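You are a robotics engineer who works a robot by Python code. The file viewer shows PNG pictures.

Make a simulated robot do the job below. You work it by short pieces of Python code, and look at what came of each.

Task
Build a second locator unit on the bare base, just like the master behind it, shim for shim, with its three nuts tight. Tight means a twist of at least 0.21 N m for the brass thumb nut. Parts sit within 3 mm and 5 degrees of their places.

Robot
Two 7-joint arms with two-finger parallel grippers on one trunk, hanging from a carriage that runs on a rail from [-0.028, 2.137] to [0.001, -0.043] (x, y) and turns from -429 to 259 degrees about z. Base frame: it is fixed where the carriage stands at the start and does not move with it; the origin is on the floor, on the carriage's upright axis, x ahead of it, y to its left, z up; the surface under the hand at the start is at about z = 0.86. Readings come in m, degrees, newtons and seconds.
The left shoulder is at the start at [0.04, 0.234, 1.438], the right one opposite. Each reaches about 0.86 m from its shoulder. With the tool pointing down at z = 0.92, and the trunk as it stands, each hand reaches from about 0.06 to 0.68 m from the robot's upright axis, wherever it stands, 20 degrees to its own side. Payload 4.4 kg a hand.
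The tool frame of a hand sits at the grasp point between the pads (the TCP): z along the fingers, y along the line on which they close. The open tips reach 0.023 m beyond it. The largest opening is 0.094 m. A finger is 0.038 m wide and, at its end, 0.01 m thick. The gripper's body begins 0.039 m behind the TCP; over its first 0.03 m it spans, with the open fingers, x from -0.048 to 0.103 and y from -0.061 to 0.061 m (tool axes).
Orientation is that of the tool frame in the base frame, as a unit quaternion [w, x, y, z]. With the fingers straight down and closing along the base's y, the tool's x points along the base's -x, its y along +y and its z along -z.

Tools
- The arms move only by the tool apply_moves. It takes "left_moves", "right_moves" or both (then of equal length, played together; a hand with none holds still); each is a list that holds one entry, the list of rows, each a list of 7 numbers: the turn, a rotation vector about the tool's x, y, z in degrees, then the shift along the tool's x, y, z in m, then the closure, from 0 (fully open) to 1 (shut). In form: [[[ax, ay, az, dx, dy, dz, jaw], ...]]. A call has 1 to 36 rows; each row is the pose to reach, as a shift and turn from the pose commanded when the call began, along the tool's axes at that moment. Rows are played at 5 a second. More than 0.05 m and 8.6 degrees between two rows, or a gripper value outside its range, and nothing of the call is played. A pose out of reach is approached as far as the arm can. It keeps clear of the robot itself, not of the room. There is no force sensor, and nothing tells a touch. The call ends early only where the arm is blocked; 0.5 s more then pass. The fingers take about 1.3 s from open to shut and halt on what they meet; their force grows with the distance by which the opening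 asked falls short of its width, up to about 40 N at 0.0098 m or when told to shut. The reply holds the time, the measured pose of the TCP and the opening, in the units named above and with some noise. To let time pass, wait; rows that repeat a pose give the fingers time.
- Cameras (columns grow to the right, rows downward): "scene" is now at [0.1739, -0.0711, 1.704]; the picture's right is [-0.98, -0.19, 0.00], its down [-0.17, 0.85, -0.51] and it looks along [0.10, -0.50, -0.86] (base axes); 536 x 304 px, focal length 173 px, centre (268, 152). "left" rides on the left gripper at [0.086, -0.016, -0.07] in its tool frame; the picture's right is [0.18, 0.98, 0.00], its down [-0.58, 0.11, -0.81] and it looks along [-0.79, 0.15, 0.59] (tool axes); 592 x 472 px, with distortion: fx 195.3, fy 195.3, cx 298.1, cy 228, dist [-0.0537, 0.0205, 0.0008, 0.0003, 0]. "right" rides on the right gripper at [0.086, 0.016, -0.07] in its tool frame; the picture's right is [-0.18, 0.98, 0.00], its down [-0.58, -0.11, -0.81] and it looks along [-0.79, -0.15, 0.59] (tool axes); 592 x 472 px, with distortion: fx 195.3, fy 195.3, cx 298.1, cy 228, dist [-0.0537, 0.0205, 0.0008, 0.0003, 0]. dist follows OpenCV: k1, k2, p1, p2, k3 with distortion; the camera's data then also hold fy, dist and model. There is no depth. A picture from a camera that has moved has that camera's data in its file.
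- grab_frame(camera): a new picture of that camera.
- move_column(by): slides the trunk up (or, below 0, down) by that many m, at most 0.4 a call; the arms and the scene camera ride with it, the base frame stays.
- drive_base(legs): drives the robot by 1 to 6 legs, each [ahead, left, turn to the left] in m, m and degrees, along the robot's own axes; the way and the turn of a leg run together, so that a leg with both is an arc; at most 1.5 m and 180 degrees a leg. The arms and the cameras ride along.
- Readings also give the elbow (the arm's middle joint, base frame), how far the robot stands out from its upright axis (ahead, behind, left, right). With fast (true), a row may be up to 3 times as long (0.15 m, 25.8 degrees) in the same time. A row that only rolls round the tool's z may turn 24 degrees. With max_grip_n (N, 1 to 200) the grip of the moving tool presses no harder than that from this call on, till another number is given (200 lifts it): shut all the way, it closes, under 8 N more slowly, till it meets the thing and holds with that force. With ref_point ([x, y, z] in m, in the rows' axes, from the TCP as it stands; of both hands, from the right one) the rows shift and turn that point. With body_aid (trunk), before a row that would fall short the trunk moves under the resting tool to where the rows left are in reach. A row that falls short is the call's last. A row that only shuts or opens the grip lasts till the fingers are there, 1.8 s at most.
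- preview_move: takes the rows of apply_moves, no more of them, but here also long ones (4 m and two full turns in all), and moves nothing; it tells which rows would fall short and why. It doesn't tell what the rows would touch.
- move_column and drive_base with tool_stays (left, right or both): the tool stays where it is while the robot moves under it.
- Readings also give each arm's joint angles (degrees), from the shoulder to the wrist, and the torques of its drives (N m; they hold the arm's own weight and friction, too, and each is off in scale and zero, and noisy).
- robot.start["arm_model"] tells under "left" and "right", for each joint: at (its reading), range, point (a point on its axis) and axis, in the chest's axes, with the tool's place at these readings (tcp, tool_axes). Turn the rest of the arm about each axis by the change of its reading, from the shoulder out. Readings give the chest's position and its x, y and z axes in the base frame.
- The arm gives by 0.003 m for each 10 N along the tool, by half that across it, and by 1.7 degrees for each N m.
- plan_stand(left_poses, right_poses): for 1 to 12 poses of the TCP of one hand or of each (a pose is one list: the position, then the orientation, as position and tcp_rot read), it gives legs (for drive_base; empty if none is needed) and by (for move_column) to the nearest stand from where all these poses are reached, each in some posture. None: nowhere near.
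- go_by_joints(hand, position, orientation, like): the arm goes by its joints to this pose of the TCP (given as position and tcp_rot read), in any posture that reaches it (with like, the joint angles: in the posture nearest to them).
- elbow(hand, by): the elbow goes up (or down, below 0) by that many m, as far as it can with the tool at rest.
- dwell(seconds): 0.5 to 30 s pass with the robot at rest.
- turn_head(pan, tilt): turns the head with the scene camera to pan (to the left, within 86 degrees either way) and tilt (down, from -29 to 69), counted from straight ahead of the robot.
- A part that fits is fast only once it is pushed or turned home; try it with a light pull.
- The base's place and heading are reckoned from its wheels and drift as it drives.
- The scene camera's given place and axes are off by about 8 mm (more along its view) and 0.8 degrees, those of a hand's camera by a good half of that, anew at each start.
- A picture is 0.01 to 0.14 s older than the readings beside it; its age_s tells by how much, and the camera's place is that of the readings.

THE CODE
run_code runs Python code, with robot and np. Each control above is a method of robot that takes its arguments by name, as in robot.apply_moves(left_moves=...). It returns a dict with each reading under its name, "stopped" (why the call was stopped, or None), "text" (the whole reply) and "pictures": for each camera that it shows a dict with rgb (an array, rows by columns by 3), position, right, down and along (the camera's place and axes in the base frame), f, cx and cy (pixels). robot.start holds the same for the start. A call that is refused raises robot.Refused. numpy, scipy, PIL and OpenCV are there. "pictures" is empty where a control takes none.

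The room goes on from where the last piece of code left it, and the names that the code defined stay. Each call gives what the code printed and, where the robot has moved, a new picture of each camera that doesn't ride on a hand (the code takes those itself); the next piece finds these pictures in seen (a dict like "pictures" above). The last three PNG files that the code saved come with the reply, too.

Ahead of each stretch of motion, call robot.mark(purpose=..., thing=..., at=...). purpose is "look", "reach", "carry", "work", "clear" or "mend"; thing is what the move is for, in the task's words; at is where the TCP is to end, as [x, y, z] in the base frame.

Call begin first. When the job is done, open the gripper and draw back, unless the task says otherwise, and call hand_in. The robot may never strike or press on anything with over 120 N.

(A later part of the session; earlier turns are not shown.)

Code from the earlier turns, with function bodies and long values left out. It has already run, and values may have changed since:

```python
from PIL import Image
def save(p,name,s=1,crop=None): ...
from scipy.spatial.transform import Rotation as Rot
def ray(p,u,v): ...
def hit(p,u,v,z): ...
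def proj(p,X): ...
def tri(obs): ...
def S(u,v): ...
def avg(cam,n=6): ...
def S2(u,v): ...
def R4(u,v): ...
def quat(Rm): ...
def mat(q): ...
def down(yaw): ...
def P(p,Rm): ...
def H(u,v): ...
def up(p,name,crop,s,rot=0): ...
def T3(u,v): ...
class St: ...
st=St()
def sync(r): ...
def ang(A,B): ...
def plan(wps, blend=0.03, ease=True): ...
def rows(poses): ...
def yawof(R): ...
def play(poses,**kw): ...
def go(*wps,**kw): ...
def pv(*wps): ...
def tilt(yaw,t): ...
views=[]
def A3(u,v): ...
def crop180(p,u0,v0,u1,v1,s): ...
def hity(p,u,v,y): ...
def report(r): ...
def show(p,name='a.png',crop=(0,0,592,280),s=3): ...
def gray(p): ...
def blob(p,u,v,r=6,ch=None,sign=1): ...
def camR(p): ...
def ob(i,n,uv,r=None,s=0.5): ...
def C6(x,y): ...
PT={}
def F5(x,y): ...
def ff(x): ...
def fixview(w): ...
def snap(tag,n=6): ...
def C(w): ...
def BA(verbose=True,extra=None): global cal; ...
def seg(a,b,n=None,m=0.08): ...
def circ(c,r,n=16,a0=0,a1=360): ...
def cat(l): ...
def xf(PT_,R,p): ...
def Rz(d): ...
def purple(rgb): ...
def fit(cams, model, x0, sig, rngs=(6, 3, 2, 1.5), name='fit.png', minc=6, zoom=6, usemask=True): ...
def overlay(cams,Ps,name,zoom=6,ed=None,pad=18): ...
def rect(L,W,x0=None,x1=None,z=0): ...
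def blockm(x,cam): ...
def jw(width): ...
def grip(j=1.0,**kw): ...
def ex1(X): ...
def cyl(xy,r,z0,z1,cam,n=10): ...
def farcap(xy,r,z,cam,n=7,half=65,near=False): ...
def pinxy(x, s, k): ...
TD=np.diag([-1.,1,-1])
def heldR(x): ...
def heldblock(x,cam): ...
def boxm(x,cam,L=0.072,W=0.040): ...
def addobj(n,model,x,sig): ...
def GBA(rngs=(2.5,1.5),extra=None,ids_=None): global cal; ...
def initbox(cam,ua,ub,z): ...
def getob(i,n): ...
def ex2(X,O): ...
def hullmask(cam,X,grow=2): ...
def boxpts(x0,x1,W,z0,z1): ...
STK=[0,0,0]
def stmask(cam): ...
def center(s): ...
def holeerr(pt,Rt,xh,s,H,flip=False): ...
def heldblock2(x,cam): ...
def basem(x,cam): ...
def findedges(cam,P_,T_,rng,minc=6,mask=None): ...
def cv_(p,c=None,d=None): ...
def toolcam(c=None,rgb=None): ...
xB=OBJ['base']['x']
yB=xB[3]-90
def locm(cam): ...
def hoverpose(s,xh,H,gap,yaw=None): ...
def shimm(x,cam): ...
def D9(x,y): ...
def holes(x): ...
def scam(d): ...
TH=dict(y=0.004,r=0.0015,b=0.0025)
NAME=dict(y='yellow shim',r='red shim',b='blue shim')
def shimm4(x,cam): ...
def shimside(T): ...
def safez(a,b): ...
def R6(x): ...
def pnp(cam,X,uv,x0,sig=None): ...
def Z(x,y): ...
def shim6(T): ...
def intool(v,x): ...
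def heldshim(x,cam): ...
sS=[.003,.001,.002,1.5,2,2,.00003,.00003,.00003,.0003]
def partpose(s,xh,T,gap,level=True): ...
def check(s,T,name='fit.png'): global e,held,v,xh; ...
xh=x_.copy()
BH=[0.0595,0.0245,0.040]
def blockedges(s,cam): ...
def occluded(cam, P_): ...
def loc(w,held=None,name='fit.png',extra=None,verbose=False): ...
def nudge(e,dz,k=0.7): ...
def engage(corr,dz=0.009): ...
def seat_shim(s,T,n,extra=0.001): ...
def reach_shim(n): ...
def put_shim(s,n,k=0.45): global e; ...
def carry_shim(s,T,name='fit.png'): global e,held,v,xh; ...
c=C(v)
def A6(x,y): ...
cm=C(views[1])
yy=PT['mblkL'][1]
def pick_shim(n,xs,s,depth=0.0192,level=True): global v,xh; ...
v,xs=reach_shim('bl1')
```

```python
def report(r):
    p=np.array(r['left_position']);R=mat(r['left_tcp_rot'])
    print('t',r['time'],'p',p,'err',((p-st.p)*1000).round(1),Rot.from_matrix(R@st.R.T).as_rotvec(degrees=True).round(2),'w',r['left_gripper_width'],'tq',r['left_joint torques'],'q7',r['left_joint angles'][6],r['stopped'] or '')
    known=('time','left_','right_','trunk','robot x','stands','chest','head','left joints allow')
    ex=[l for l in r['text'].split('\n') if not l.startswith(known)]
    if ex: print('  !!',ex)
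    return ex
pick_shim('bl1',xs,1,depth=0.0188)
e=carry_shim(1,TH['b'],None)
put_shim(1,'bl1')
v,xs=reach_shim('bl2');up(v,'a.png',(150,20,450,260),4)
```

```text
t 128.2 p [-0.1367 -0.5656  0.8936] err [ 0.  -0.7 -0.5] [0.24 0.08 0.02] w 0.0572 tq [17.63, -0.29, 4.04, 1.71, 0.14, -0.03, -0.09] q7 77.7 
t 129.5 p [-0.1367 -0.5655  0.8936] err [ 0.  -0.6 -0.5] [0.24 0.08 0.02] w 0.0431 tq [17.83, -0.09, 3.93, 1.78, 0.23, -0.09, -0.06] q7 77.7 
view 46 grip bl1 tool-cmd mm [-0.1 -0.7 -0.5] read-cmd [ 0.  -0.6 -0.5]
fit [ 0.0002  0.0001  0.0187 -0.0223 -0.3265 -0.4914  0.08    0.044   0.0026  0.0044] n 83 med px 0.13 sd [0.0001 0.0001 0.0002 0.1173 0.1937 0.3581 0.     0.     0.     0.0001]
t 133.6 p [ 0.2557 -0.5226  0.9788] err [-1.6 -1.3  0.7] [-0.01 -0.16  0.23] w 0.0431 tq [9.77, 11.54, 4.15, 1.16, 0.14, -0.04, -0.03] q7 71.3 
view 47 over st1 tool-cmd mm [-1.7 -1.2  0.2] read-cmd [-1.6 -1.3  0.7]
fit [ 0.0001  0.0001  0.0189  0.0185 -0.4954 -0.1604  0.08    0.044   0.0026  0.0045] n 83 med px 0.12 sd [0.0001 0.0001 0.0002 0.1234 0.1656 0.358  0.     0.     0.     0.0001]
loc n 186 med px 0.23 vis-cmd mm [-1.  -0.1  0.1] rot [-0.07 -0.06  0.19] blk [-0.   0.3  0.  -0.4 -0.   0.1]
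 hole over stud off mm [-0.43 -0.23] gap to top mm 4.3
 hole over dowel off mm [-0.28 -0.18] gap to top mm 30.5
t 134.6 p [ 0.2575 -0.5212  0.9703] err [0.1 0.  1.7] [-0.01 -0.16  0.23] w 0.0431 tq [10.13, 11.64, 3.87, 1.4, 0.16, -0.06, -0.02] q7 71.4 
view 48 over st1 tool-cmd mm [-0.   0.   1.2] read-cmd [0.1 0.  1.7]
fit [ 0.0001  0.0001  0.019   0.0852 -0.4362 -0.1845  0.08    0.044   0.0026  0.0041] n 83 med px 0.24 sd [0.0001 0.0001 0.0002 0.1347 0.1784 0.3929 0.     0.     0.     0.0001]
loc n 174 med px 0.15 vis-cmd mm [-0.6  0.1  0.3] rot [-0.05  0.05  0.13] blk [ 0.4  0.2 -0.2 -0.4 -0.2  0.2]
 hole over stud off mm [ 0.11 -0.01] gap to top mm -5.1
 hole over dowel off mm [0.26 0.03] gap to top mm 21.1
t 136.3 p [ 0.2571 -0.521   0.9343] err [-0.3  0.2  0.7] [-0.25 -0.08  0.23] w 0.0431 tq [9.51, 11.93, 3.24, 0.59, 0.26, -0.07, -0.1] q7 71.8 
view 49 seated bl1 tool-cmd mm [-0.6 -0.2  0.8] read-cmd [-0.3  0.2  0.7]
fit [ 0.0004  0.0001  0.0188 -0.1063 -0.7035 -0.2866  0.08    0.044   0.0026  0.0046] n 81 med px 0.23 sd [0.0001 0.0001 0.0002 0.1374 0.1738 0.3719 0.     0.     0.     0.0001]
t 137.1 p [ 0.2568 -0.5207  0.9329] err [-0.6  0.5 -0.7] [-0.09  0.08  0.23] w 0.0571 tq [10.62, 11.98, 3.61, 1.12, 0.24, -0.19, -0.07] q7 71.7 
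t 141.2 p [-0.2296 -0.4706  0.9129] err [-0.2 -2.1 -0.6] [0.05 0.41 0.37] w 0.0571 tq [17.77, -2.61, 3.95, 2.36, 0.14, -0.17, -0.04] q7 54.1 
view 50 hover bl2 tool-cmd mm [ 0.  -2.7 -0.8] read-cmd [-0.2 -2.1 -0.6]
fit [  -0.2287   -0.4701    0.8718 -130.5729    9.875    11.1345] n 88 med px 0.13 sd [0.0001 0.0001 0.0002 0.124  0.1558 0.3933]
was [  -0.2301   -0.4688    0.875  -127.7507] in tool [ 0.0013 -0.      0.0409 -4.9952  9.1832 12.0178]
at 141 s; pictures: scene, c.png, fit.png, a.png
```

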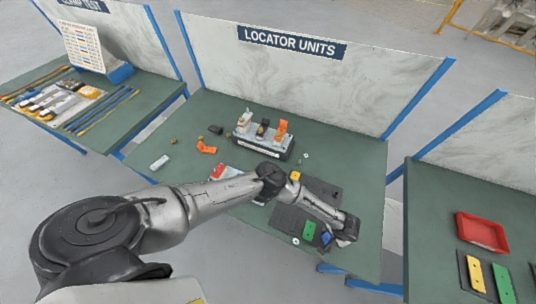

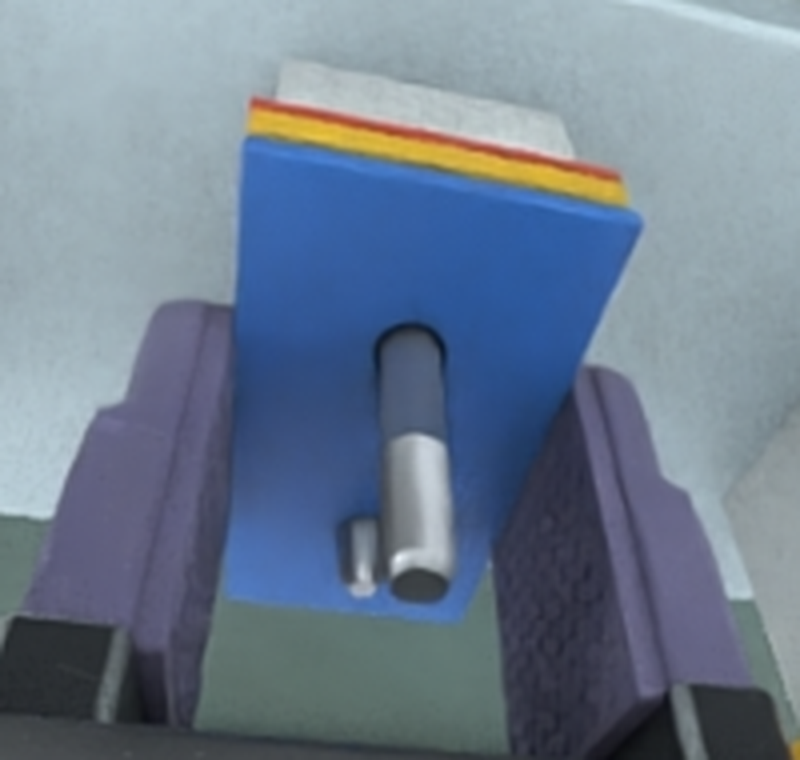

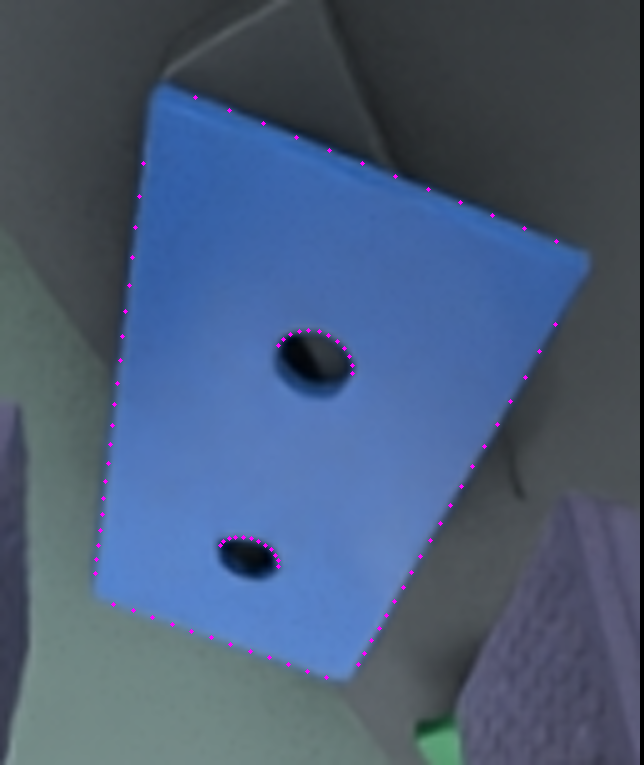

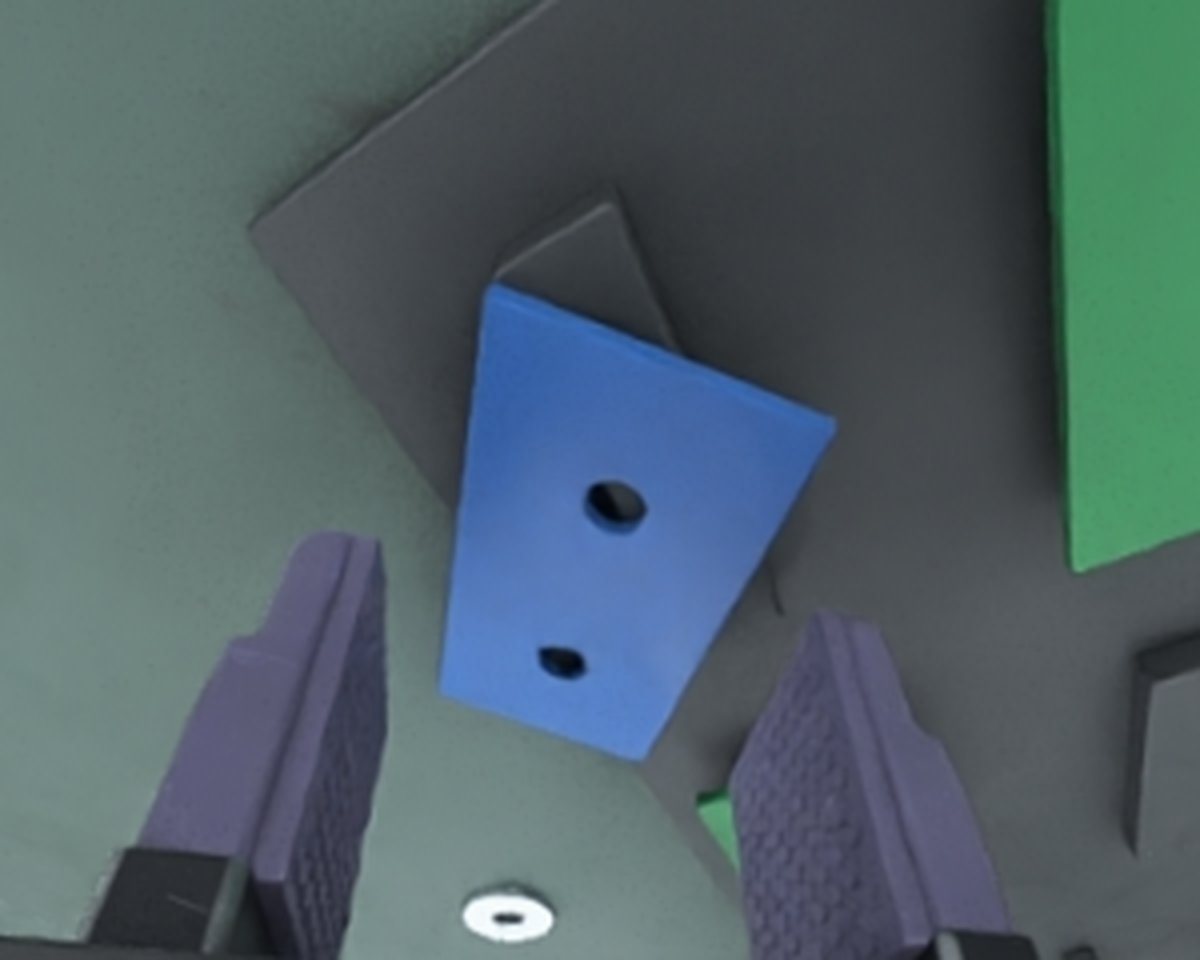

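```python
xs0=xs.copy();Rg=R6(xs)@TD;g=xs[:3]-Rg@[-0.005,0,0.0202]+[0.0006,0,0.0004]
robot.mark(purpose='reach',thing='blue shim',at=g.tolist())
go(dict(p=g-Rg@[0,0,0.013],R=Rg,jaw=jw(0.053),b=0.005,v=0.06,w=25),dict(p=g,v=0.03))
v=snap('at bl2')
x=fit([C(v)],shim6(TH['b']),xs,[.003,.003,.003,3,2,2],rngs=(8,5,3,2,1.5));print(intool(v,x))
```

```text
t 143.2 p [-0.2305 -0.4662  0.8931] err [-0.4  0.2  0.5] [0.02 0.18 0.23] w 0.0532 tq [17.24, -5.53, 3.07, 1.35, 0.15, -0.29, -0.13] q7 44.3 
view 51 at bl2 tool-cmd mm [-0.5 -0.3  0.4] read-cmd [-0.4  0.2  0.5]
fit [  -0.2285   -0.4708    0.871  -130.4805    9.8999   10.9467] n 88 med px 0.13 sd [0.0001 0.0001 0.0002 0.1189 0.1588 0.3671]
[-0.0055  0.0001  0.0217 -0.0098  0.1032 -0.1367]
at 143 s; pictures: scene, fit.png
```

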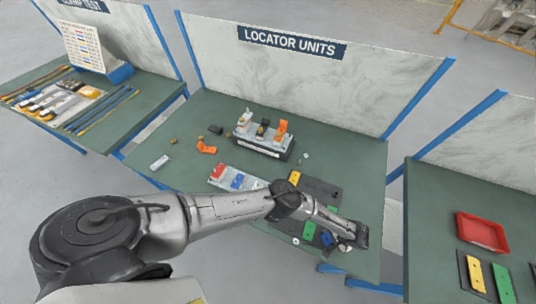

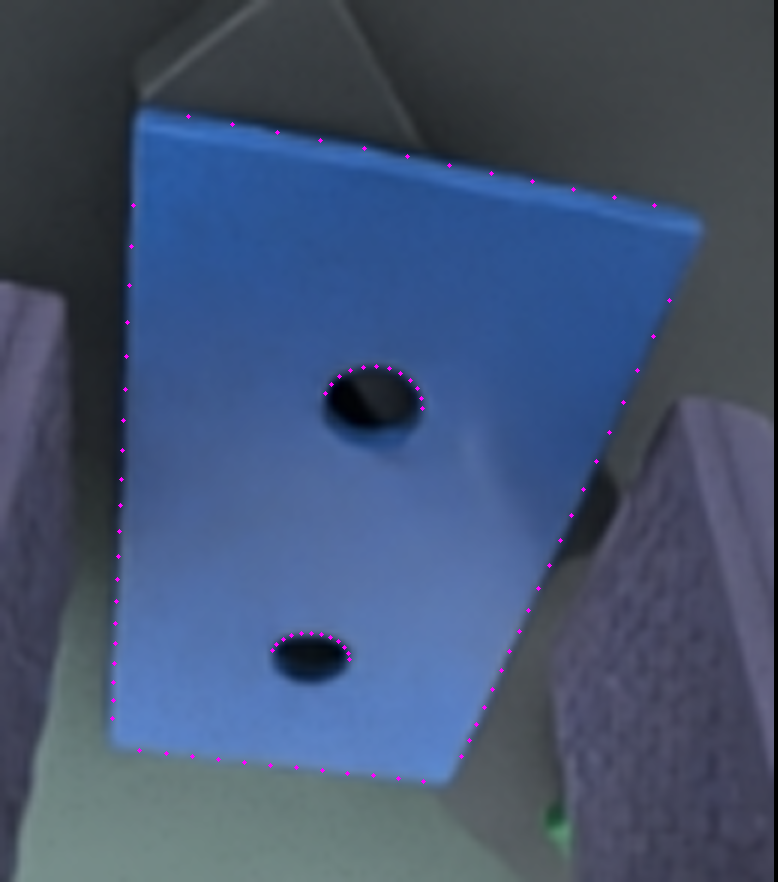

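```python
go(dict(p=st.p+st.R@[0,0,0.0018],v=0.012))
v=snap('at bl2 b');x=fit([C(v)],shim6(TH['b']),x,[.003,.003,.003,3,2,2],rngs=(5,3,2,1.5),name=None);it=intool(v,x);print(it)
assert it[2]<0.0209
robot.mark(purpose='carry',thing='blue shim',at=[*center(2).tolist(),0.943])
grip(1.0)
v=snap('grip bl2')
xh=fit([toolcam(rgb=v['rgb'])],heldshim,[*it,0.08,0.044,TH['b'],0.0045],sS,rngs=(8,5,3,2,1.5),name='c.png')
assert 0.038<st.r['left_gripper_width']<0.046 and abs(xh[5])<4 and abs(xh[4])<4,'grip?'
e=carry_shim(2,TH['b'])
```

```text
t 143.8 p [-0.2305 -0.4667  0.8927] err [-0.9 -0.3  1.9] [0.04 0.17 0.02] w 0.0532 tq [16.15, -4.82, 2.73, 0.32, 0.03, 0.26, -0.02] q7 43.8 
view 52 at bl2 b tool-cmd mm [-1.4 -1.   2.3] read-cmd [-0.9 -0.3  1.9]
fit [  -0.2292   -0.4709    0.8718 -130.5415    9.8046   10.8873] n 88 med px 0.13 sd [0.0001 0.0001 0.0002 0.1264 0.1645 0.3765]
[-0.0052 -0.0003  0.021   0.0363 -0.039  -0.1093]
Traceback (most recent call last):
  File "code62", line 4, in <module>
    assert it[2]<0.0209
           ^^^^^^^^^^^^
AssertionError
at 144 s; pictures: scene
```

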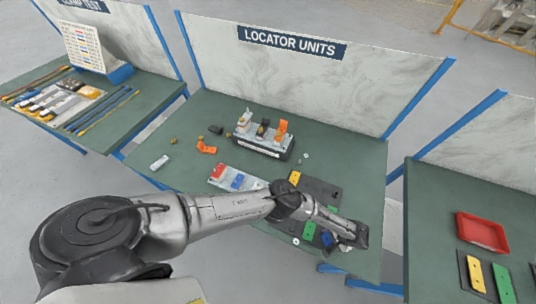

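```python
robot.mark(purpose='carry',thing='blue shim',at=[*center(2).tolist(),0.943])
play([(st.p-st.R@[0,0,0.0008],st.R,1.0)]);
if st.r['left_gripper_width']>0.046: grip(1.0)
v=snap('grip bl2')
xh=fit([toolcam(rgb=v['rgb'])],heldshim,[*it,0.08,0.044,TH['b'],0.0045],sS,rngs=(8,5,3,2,1.5),name='c.png')
assert 0.038<st.r['left_gripper_width']<0.046 and abs(xh[5])<4 and abs(xh[4])<4,'grip?'
e=carry_shim(2,TH['b'])
```

```text
t 145.1 p [-0.2318 -0.4675  0.8946] err [-2.  -1.1  3. ] [-0.04 -0.23  0.11] w 0.0434 tq [16.0, -5.01, 2.4, 1.64, 0.43, -0.29, -0.1] q7 43.8 
view 53 grip bl2 tool-cmd mm [-2.6 -1.9  2.4] read-cmd [-2.  -1.1  3. ]
fit [-0.0044 -0.      0.0209 -0.173   0.2717 -0.4931  0.08    0.044   0.0026  0.0044] n 89 med px 0.13 sd [0.0002 0.0001 0.0002 0.1226 0.1824 0.356  0.     0.     0.     0.0001]
t 148.9 p [ 0.1517 -0.5183  0.9922] err [-0.3 -0.5 -1.3] [ 0.27 -0.15  0.08] w 0.0434 tq [12.45, 9.57, 4.79, 2.55, 0.28, -0.2, -0.06] q7 82.7 
view 54 over st2 tool-cmd mm [-1.1 -0.6 -0.9] read-cmd [-0.3 -0.5 -1.3]
fit [-0.0044 -0.      0.021  -0.2695  0.1109 -0.2     0.08    0.044   0.0026  0.0044] n 82 med px 0.14 sd [0.0001 0.0001 0.0002 0.1291 0.179  0.3791 0.     0.     0.     0.0001]
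loc n 178 med px 0.16 vis-cmd mm [-1.5 -0.8 -1. ] rot [ 0.21 -0.18  0.01] blk [-0.   0.4  0.2 -0.3  0.3  0.1]
 hole over stud off mm [-0.85 -0.75] gap to top mm 3.4
 hole over dowel off mm [-0.9  -0.71] gap to top mm 27.3
at 149 s; pictures: scene, c.png, b.png, fit.png
```

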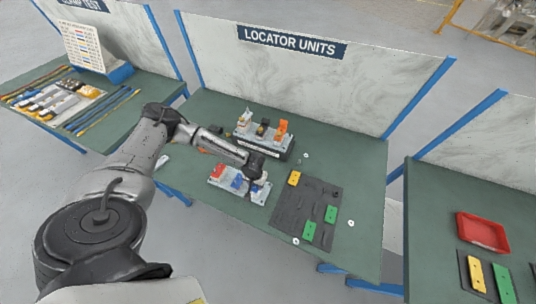

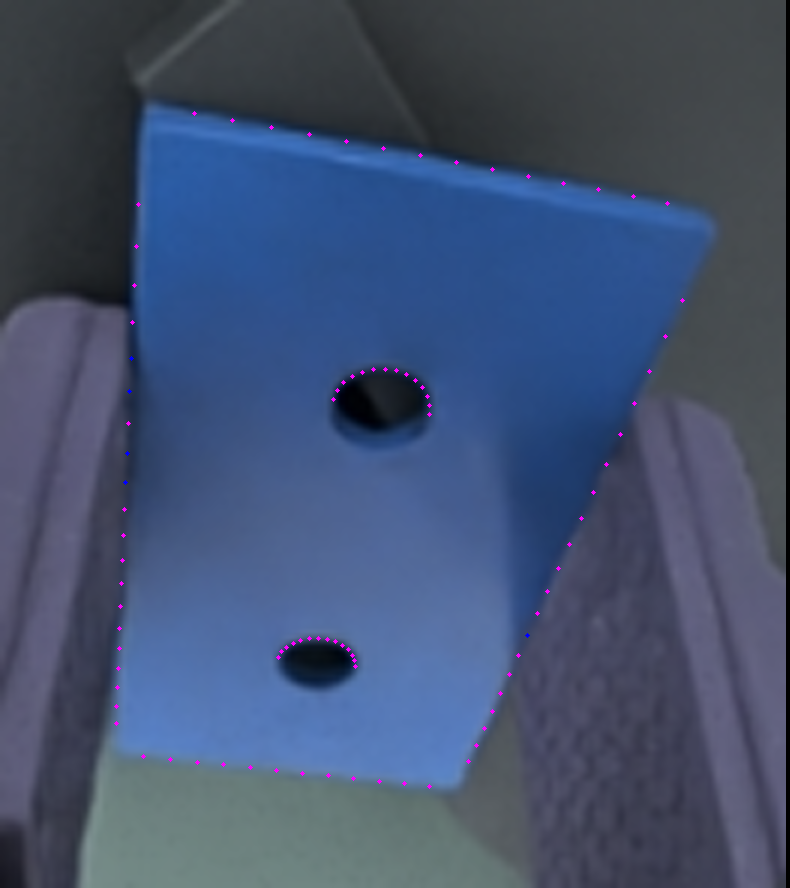

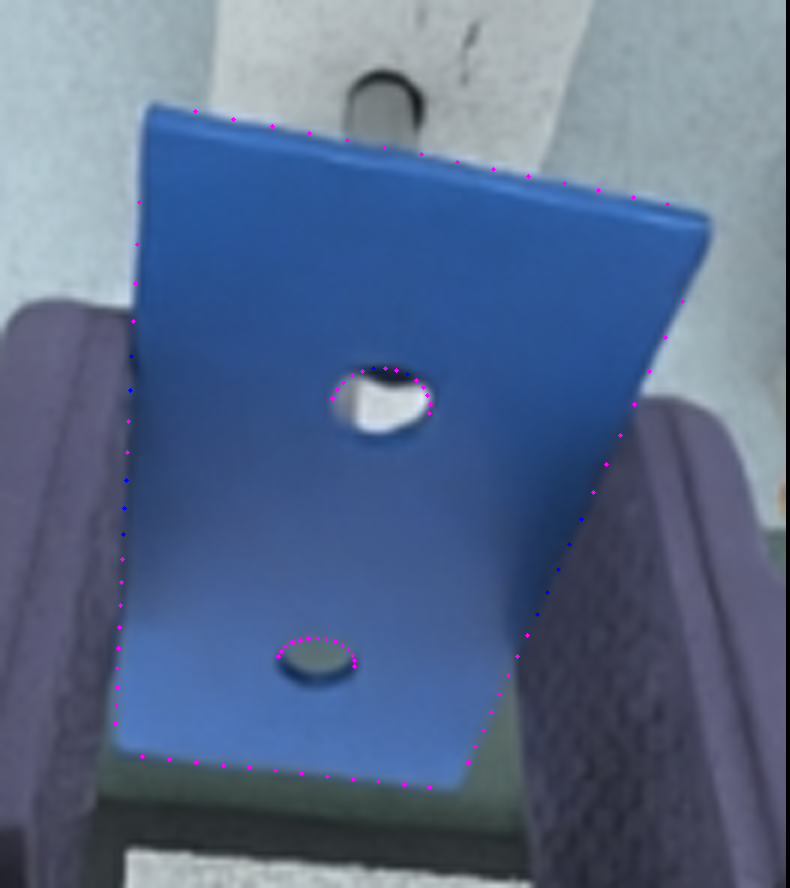

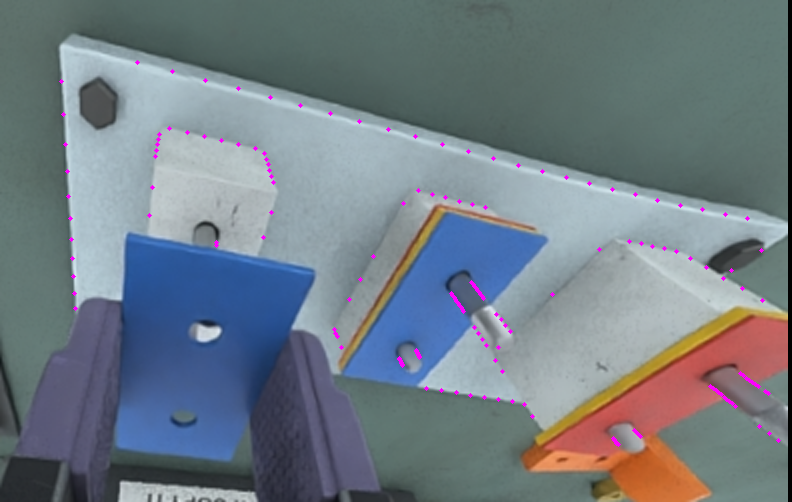

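```python
put_shim(2,'bl2',k=0.55)
v,xs=reach_shim('y1');up(v,'a.png',(150,20,450,260),3)
```

```text
t 150.4 p [ 0.1504 -0.517   0.9843] err [-2.1  0.4  0.3] [ 0.02 -0.07  0.08] w 0.0434 tq [11.24, 9.41, 3.79, 3.29, 0.42, -0.18, -0.03] q7 83.0 
view 55 over st2 tool-cmd mm [-2.1  0.1  0.1] read-cmd [-2.1  0.4  0.3]
fit [-0.0045 -0.      0.0211 -0.2856  0.2118 -0.1869  0.08    0.044   0.0026  0.004 ] n 79 med px 0.23 sd [0.0002 0.0001 0.0002 0.1351 0.1817 0.3852 0.     0.     0.     0.0001]
loc n 170 med px 0.13 vis-cmd mm [-1.5  0.1 -0.4] rot [ 0.04 -0.07 -0.01] blk [ 0.3  0.4  0.4 -0.3  0.2  0.1]
 hole over stud off mm [-0.31  0.36] gap to top mm -5.7
 hole over dowel off mm [-0.39  0.39] gap to top mm 18.2
t 152.1 p [ 0.151  -0.5171  0.9446] err [-1.5  0.3  0.7] [-0.22 -0.32  0.24] w 0.0434 tq [11.18, 8.05, 3.53, 2.81, 0.37, 0.01, -0.02] q7 83.0 
view 56 seated bl2 tool-cmd mm [-1.1  0.2  0.8] read-cmd [-1.5  0.3  0.7]
fit [-0.0046  0.0002  0.0212 -0.1601  0.1382 -0.4205  0.08    0.044   0.0026  0.0047] n 78 med px 0.17 sd [0.0002 0.0001 0.0002 0.1357 0.2048 0.3943 0.     0.     0.     0.0001]
t 152.9 p [ 0.151  -0.5166  0.9447] err [-1.5  0.8  0.8] [-0.06 -0.15  0.08] w 0.057 tq [12.47, 9.53, 4.21, 2.0, 0.28, -0.06, -0.13] q7 83.1 
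t 155.8 p [ 0.0095 -0.6684  0.9162] err [0.2 1.  1.2] [-0.24 -0.08  0.16] w 0.057 tq [18.11, 4.21, 4.34, 0.57, 0.28, -0.04, -0.11] q7 60.2 
view 57 hover y1 tool-cmd mm [0.4 0.5 1.5] read-cmd [0.2 1.  1.2]
fit [  0.0079  -0.6701   0.8775 -89.353    0.2159   0.1815] n 88 med px 0.12 sd [0.0001 0.0001 0.0002 0.1061 0.1897 0.4331]
was [  0.0086  -0.6697   0.8765 -89.1063] in tool [-0.0011 -0.0019  0.039  -0.3582  0.3563  0.1149]
at 156 s; pictures: scene, c.png, fit.png, a.png
```

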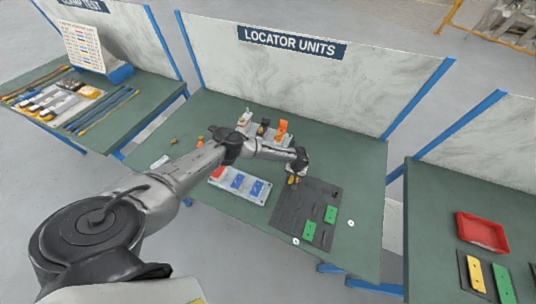

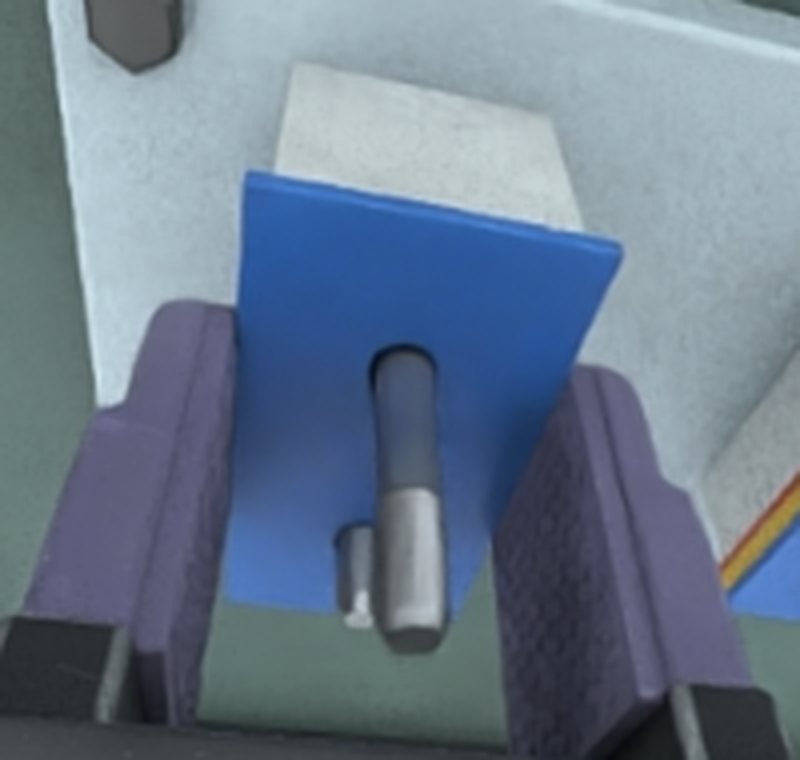

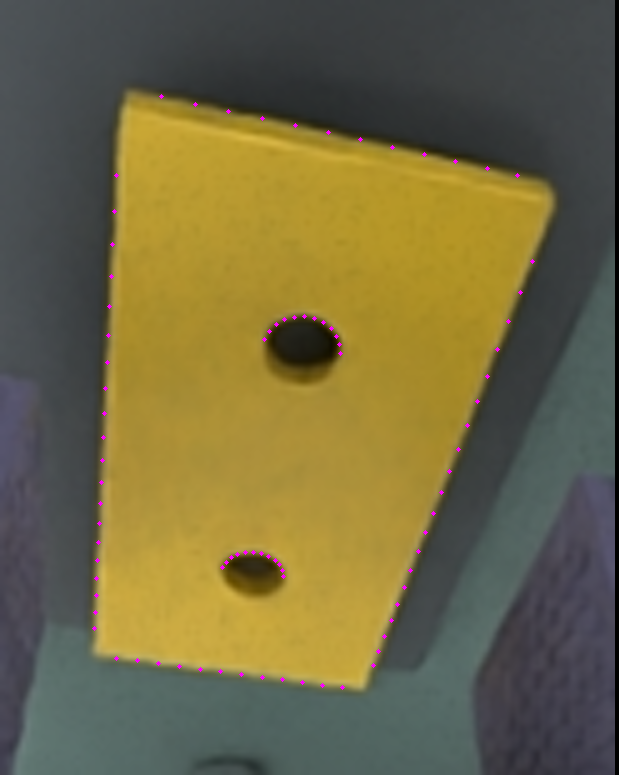

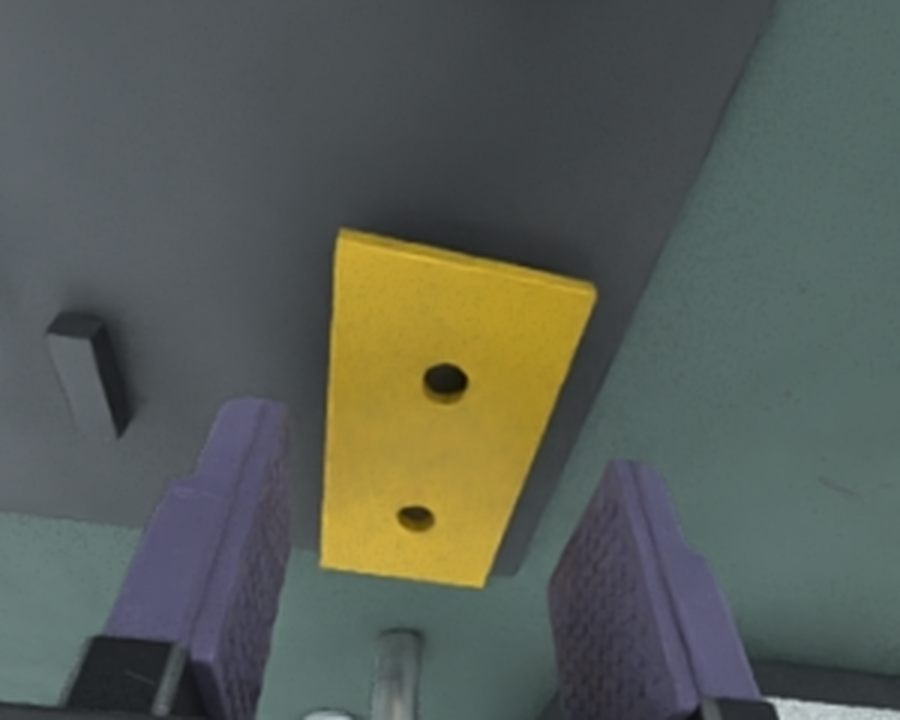

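```python
pick_shim('y1',xs,2,depth=0.0182)
e=carry_shim(2,TH['y'],None)
put_shim(2,'y1',k=0.5)
sc6=avg('scene');save(sc6,'d.png',9,(140,105,300,215))
# earlier pictures of the brackets
ims=[Image.fromarray(views[i]['rgb']).crop(c).resize(((c[2]-c[0])*z,(c[3]-c[1])*z),Image.BICUBIC) for i,c,z in [(5,(380,190,592,275),6),(17,(0,0,592,280),2)]]
W=Image.new('RGB',(1280,1080));W.paste(ims[0],(0,0));W.paste(ims[1],(0,515));W.save('a.png')
```

```text
t 157.2 p [ 0.0085 -0.6696  0.8958] err [-0.4  0.5 -0.1] [-0.24 -0.08  0.  ] w 0.057 tq [17.59, 4.65, 3.7, 1.01, 0.15, -0.03, -0.02] q7 57.1 
t 158.8 p [ 0.0087 -0.6695  0.8956] err [-0.2  0.6 -0.3] [-0.24 -0.08  0.  ] w 0.0433 tq [17.84, 4.71, 3.82, 0.52, 0.22, -0.12, -0.12] q7 57.1 
view 58 grip y1 tool-cmd mm [-0.5  0.1  0.1] read-cmd [-0.2  0.6 -0.3]
fit [-0.0005  0.0001  0.0186 -0.1443 -0.0137 -0.5394  0.08    0.044   0.0043  0.0043] n 94 med px 0.13 sd [0.0001 0.0001 0.0002 0.1212 0.201  0.3466 0.     0.     0.     0.0001]
t 161.6 p [ 0.152  -0.5201  0.9933] err [0.  1.7 0.4] [0.06 0.46 0.27] w 0.0433 tq [11.99, 9.59, 4.64, 2.52, 0.14, -0.03, -0.05] q7 81.9 
view 59 over st2 tool-cmd mm [-0.1  0.8 -0.3] read-cmd [0.  1.7 0.4]
fit [-0.0006  0.0001  0.0188 -0.2017 -0.2359 -0.6571  0.08    0.044   0.0043  0.0044] n 93 med px 0.13 sd [0.0001 0.0001 0.0002 0.1218 0.1812 0.3424 0.     0.     0.     0.0001]
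loc n 167 med px 0.21 vis-cmd mm [-0.2  1.2 -0.3] rot [0.04 0.32 0.12] blk [ 0.1  0.4  0.3 -0.4  0.4  0. ]
 hole over stud off mm [0.29 1.03] gap to top mm 3.9
 hole over dowel off mm [0.33 1.07] gap to top mm 27.9
t 162.8 p [ 0.1522 -0.5213  0.9846] err [0.4 1.1 1.2] [0.06 0.3  0.27] w 0.0433 tq [12.09, 8.75, 4.56, 2.53, 0.32, -0.06, -0.09] q7 82.3 
view 60 over st2 tool-cmd mm [-0.1  0.5  1.7] read-cmd [0.4 1.1 1.2]
fit [-0.0006  0.0001  0.0189 -0.14   -0.2251 -0.6185  0.08    0.044   0.0043  0.0043] n 93 med px 0.13 sd [0.0001 0.0001 0.0002 0.1126 0.177  0.3325 0.     0.     0.     0.0001]
loc n 163 med px 0.15 vis-cmd mm [-0.4  0.8  0.3] rot [0.05 0.23 0.15] blk [ 0.2  0.5  0.5 -0.3  0.4  0.1]
 hole over stud off mm [-0.04  0.16] gap to top mm -5.0
 hole over dowel off mm [0.05 0.21] gap to top mm 19.0
t 164.6 p [ 0.1516 -0.522   0.9459] err [-0.2  0.4 -0.1] [0.06 0.46 0.27] w 0.0433 tq [12.55, 9.38, 4.75, 1.92, -0.05, -0.07, -0.02] q7 81.5 
view 61 seated y1 tool-cmd mm [-0.5 -0.3  0. ] read-cmd [-0.2  0.4 -0.1]
fit [-0.0005  0.0001  0.0188 -0.2353 -0.1261 -0.7515  0.08    0.044   0.0043  0.0046] n 90 med px 0.13 sd [0.0001 0.0001 0.0002 0.1231 0.1855 0.3423 0.     0.     0.     0.0001]
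t 165.6 p [ 0.1515 -0.5221  0.9459] err [-0.3  0.3 -0.1] [0.06 0.3  0.27] w 0.0572 tq [12.24, 9.73, 4.2, 2.23, 0.21, -0.11, -0.07] q7 81.5
at 166 s; pictures: scene, c.png, d.png, a.png
```

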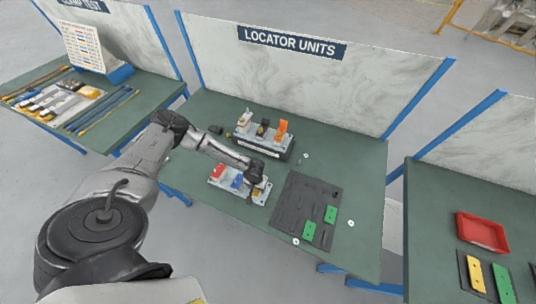

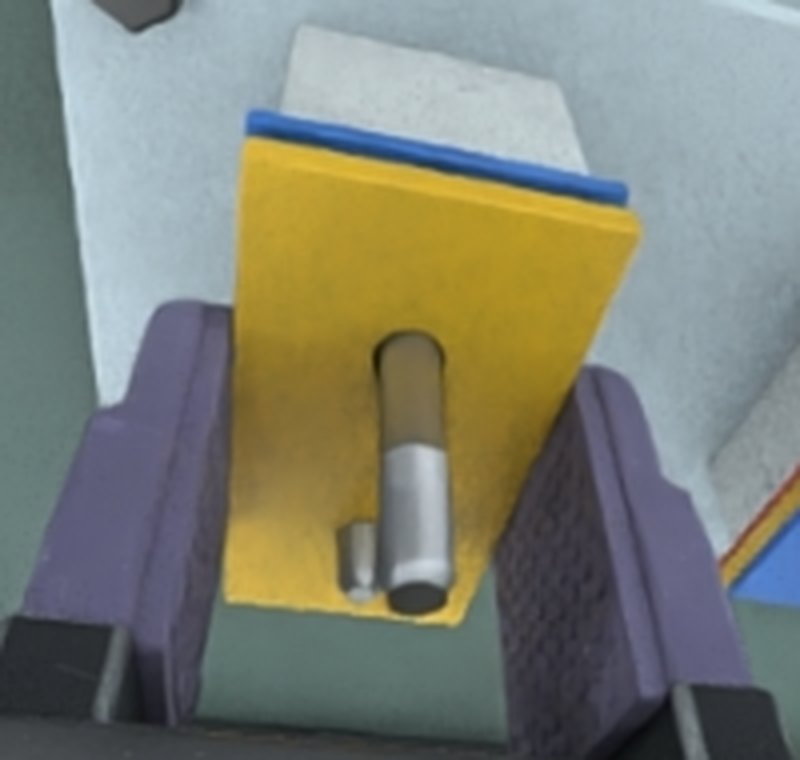

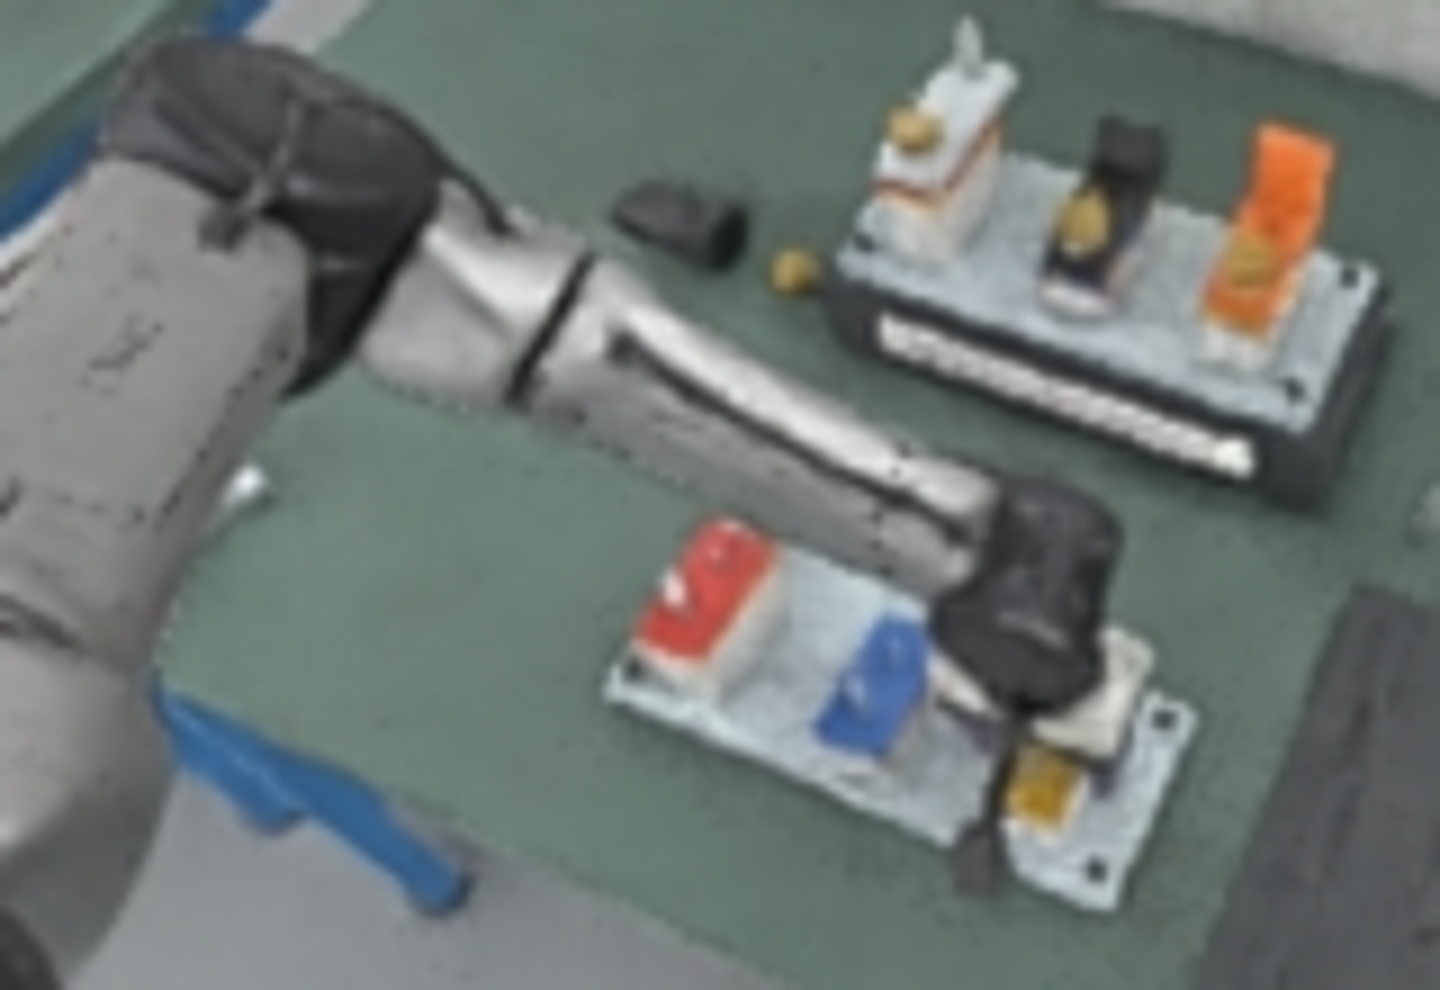

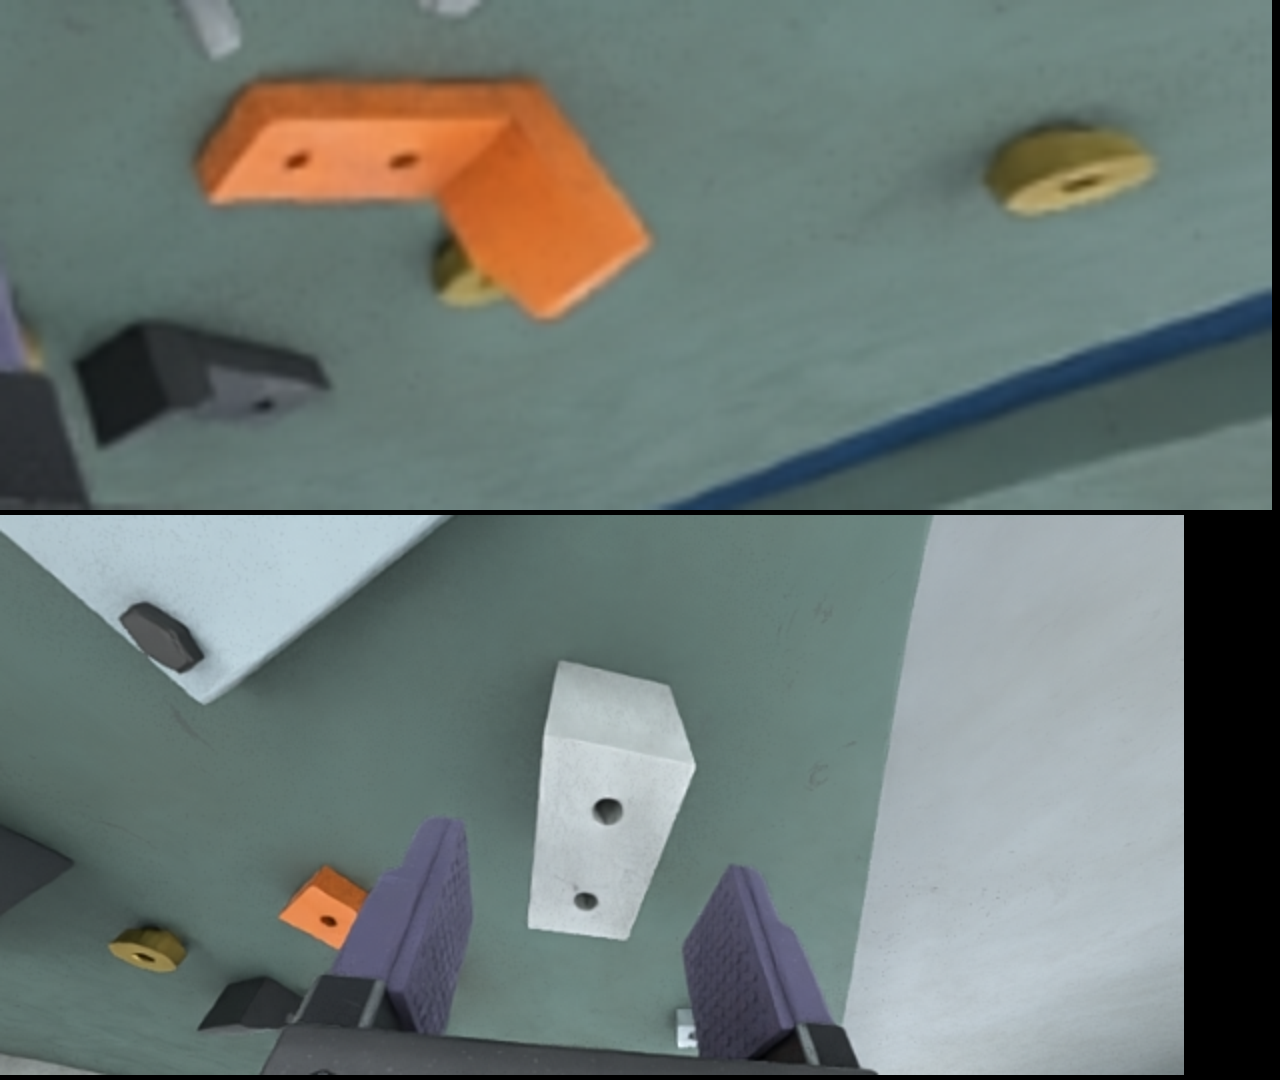

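```python
def tile(specs,name,cols=3,size=600):
    ims=[]
    for i,X,half in specs:
        c=C(views[i]);uv=proj(c,np.array(X))[0];u0,v0=int(uv[0]-half),int(uv[1]-half)
        im=Image.fromarray(c['rgb']).crop((u0,v0,u0+2*half,v0+2*half)).resize((size,size),Image.BICUBIC);ims.append(im);TL.append((i,u0,v0,size/(2*half)))
    W=Image.new('RGB',(cols*size,size*((len(ims)+cols-1)//cols)))
    for k,im in enumerate(ims): W.paste(im,(k%cols*size,k//cols*size))
    W.save(name)
def TU(x,y,cols=3,size=600):
    i,u0,v0,z=TL[int(y//size)*cols+int(x//size)];return C(views[i]),u0+(x%size)/z-.5,v0+(y%size)/z-.5
TL=[];Bk=[0.59,-0.79,0.875];Pl=[0.73,-0.45,0.873]
tile([(0,Bk,20),(5,Bk,30),(19,Bk,30),(0,Pl,30),(2,[0.57,-0.64,0.90],75),(3,[0.57,-0.64,0.89],110)],'a.png')
print([ (w['id'],proj(C(w),np.array(Bk))[0].round(),proj(C(w),np.array(Pl))[0].round()) for w in views if w['id'] in (0,1,2,5,6,7,9,11,17,19,20,26,37,54)])
```

```text
[(0, array([343., 240.]), array([458., 205.])), (1, array([672.,  27.]), array([-16679.,   3213.])), (2, array([379., 230.]), array([ 5439., -2085.])), (5, array([416., 256.]), array([777., 123.])), (6, array([451., 261.]), array([1124.,   87.])), (7, array([454., 267.]), array([1256.,   86.])), (9, array([428., 307.]), array([1273.,  191.])), (11, array([139., 260.]), array([290., 292.])), (17, array([149., 258.]), array([371., 256.])), (19, array([367., 238.]), array([632.,  88.])), (20, array([367., 240.]), array([644.,  87.])), (26, array([370., 262.]), array([683., 109.])), (37, array([417., 276.]), array([1035.,  112.])), (54, array([451., 272.]), array([1149.,  117.]))]
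at 166 s; pictures: a.png
```

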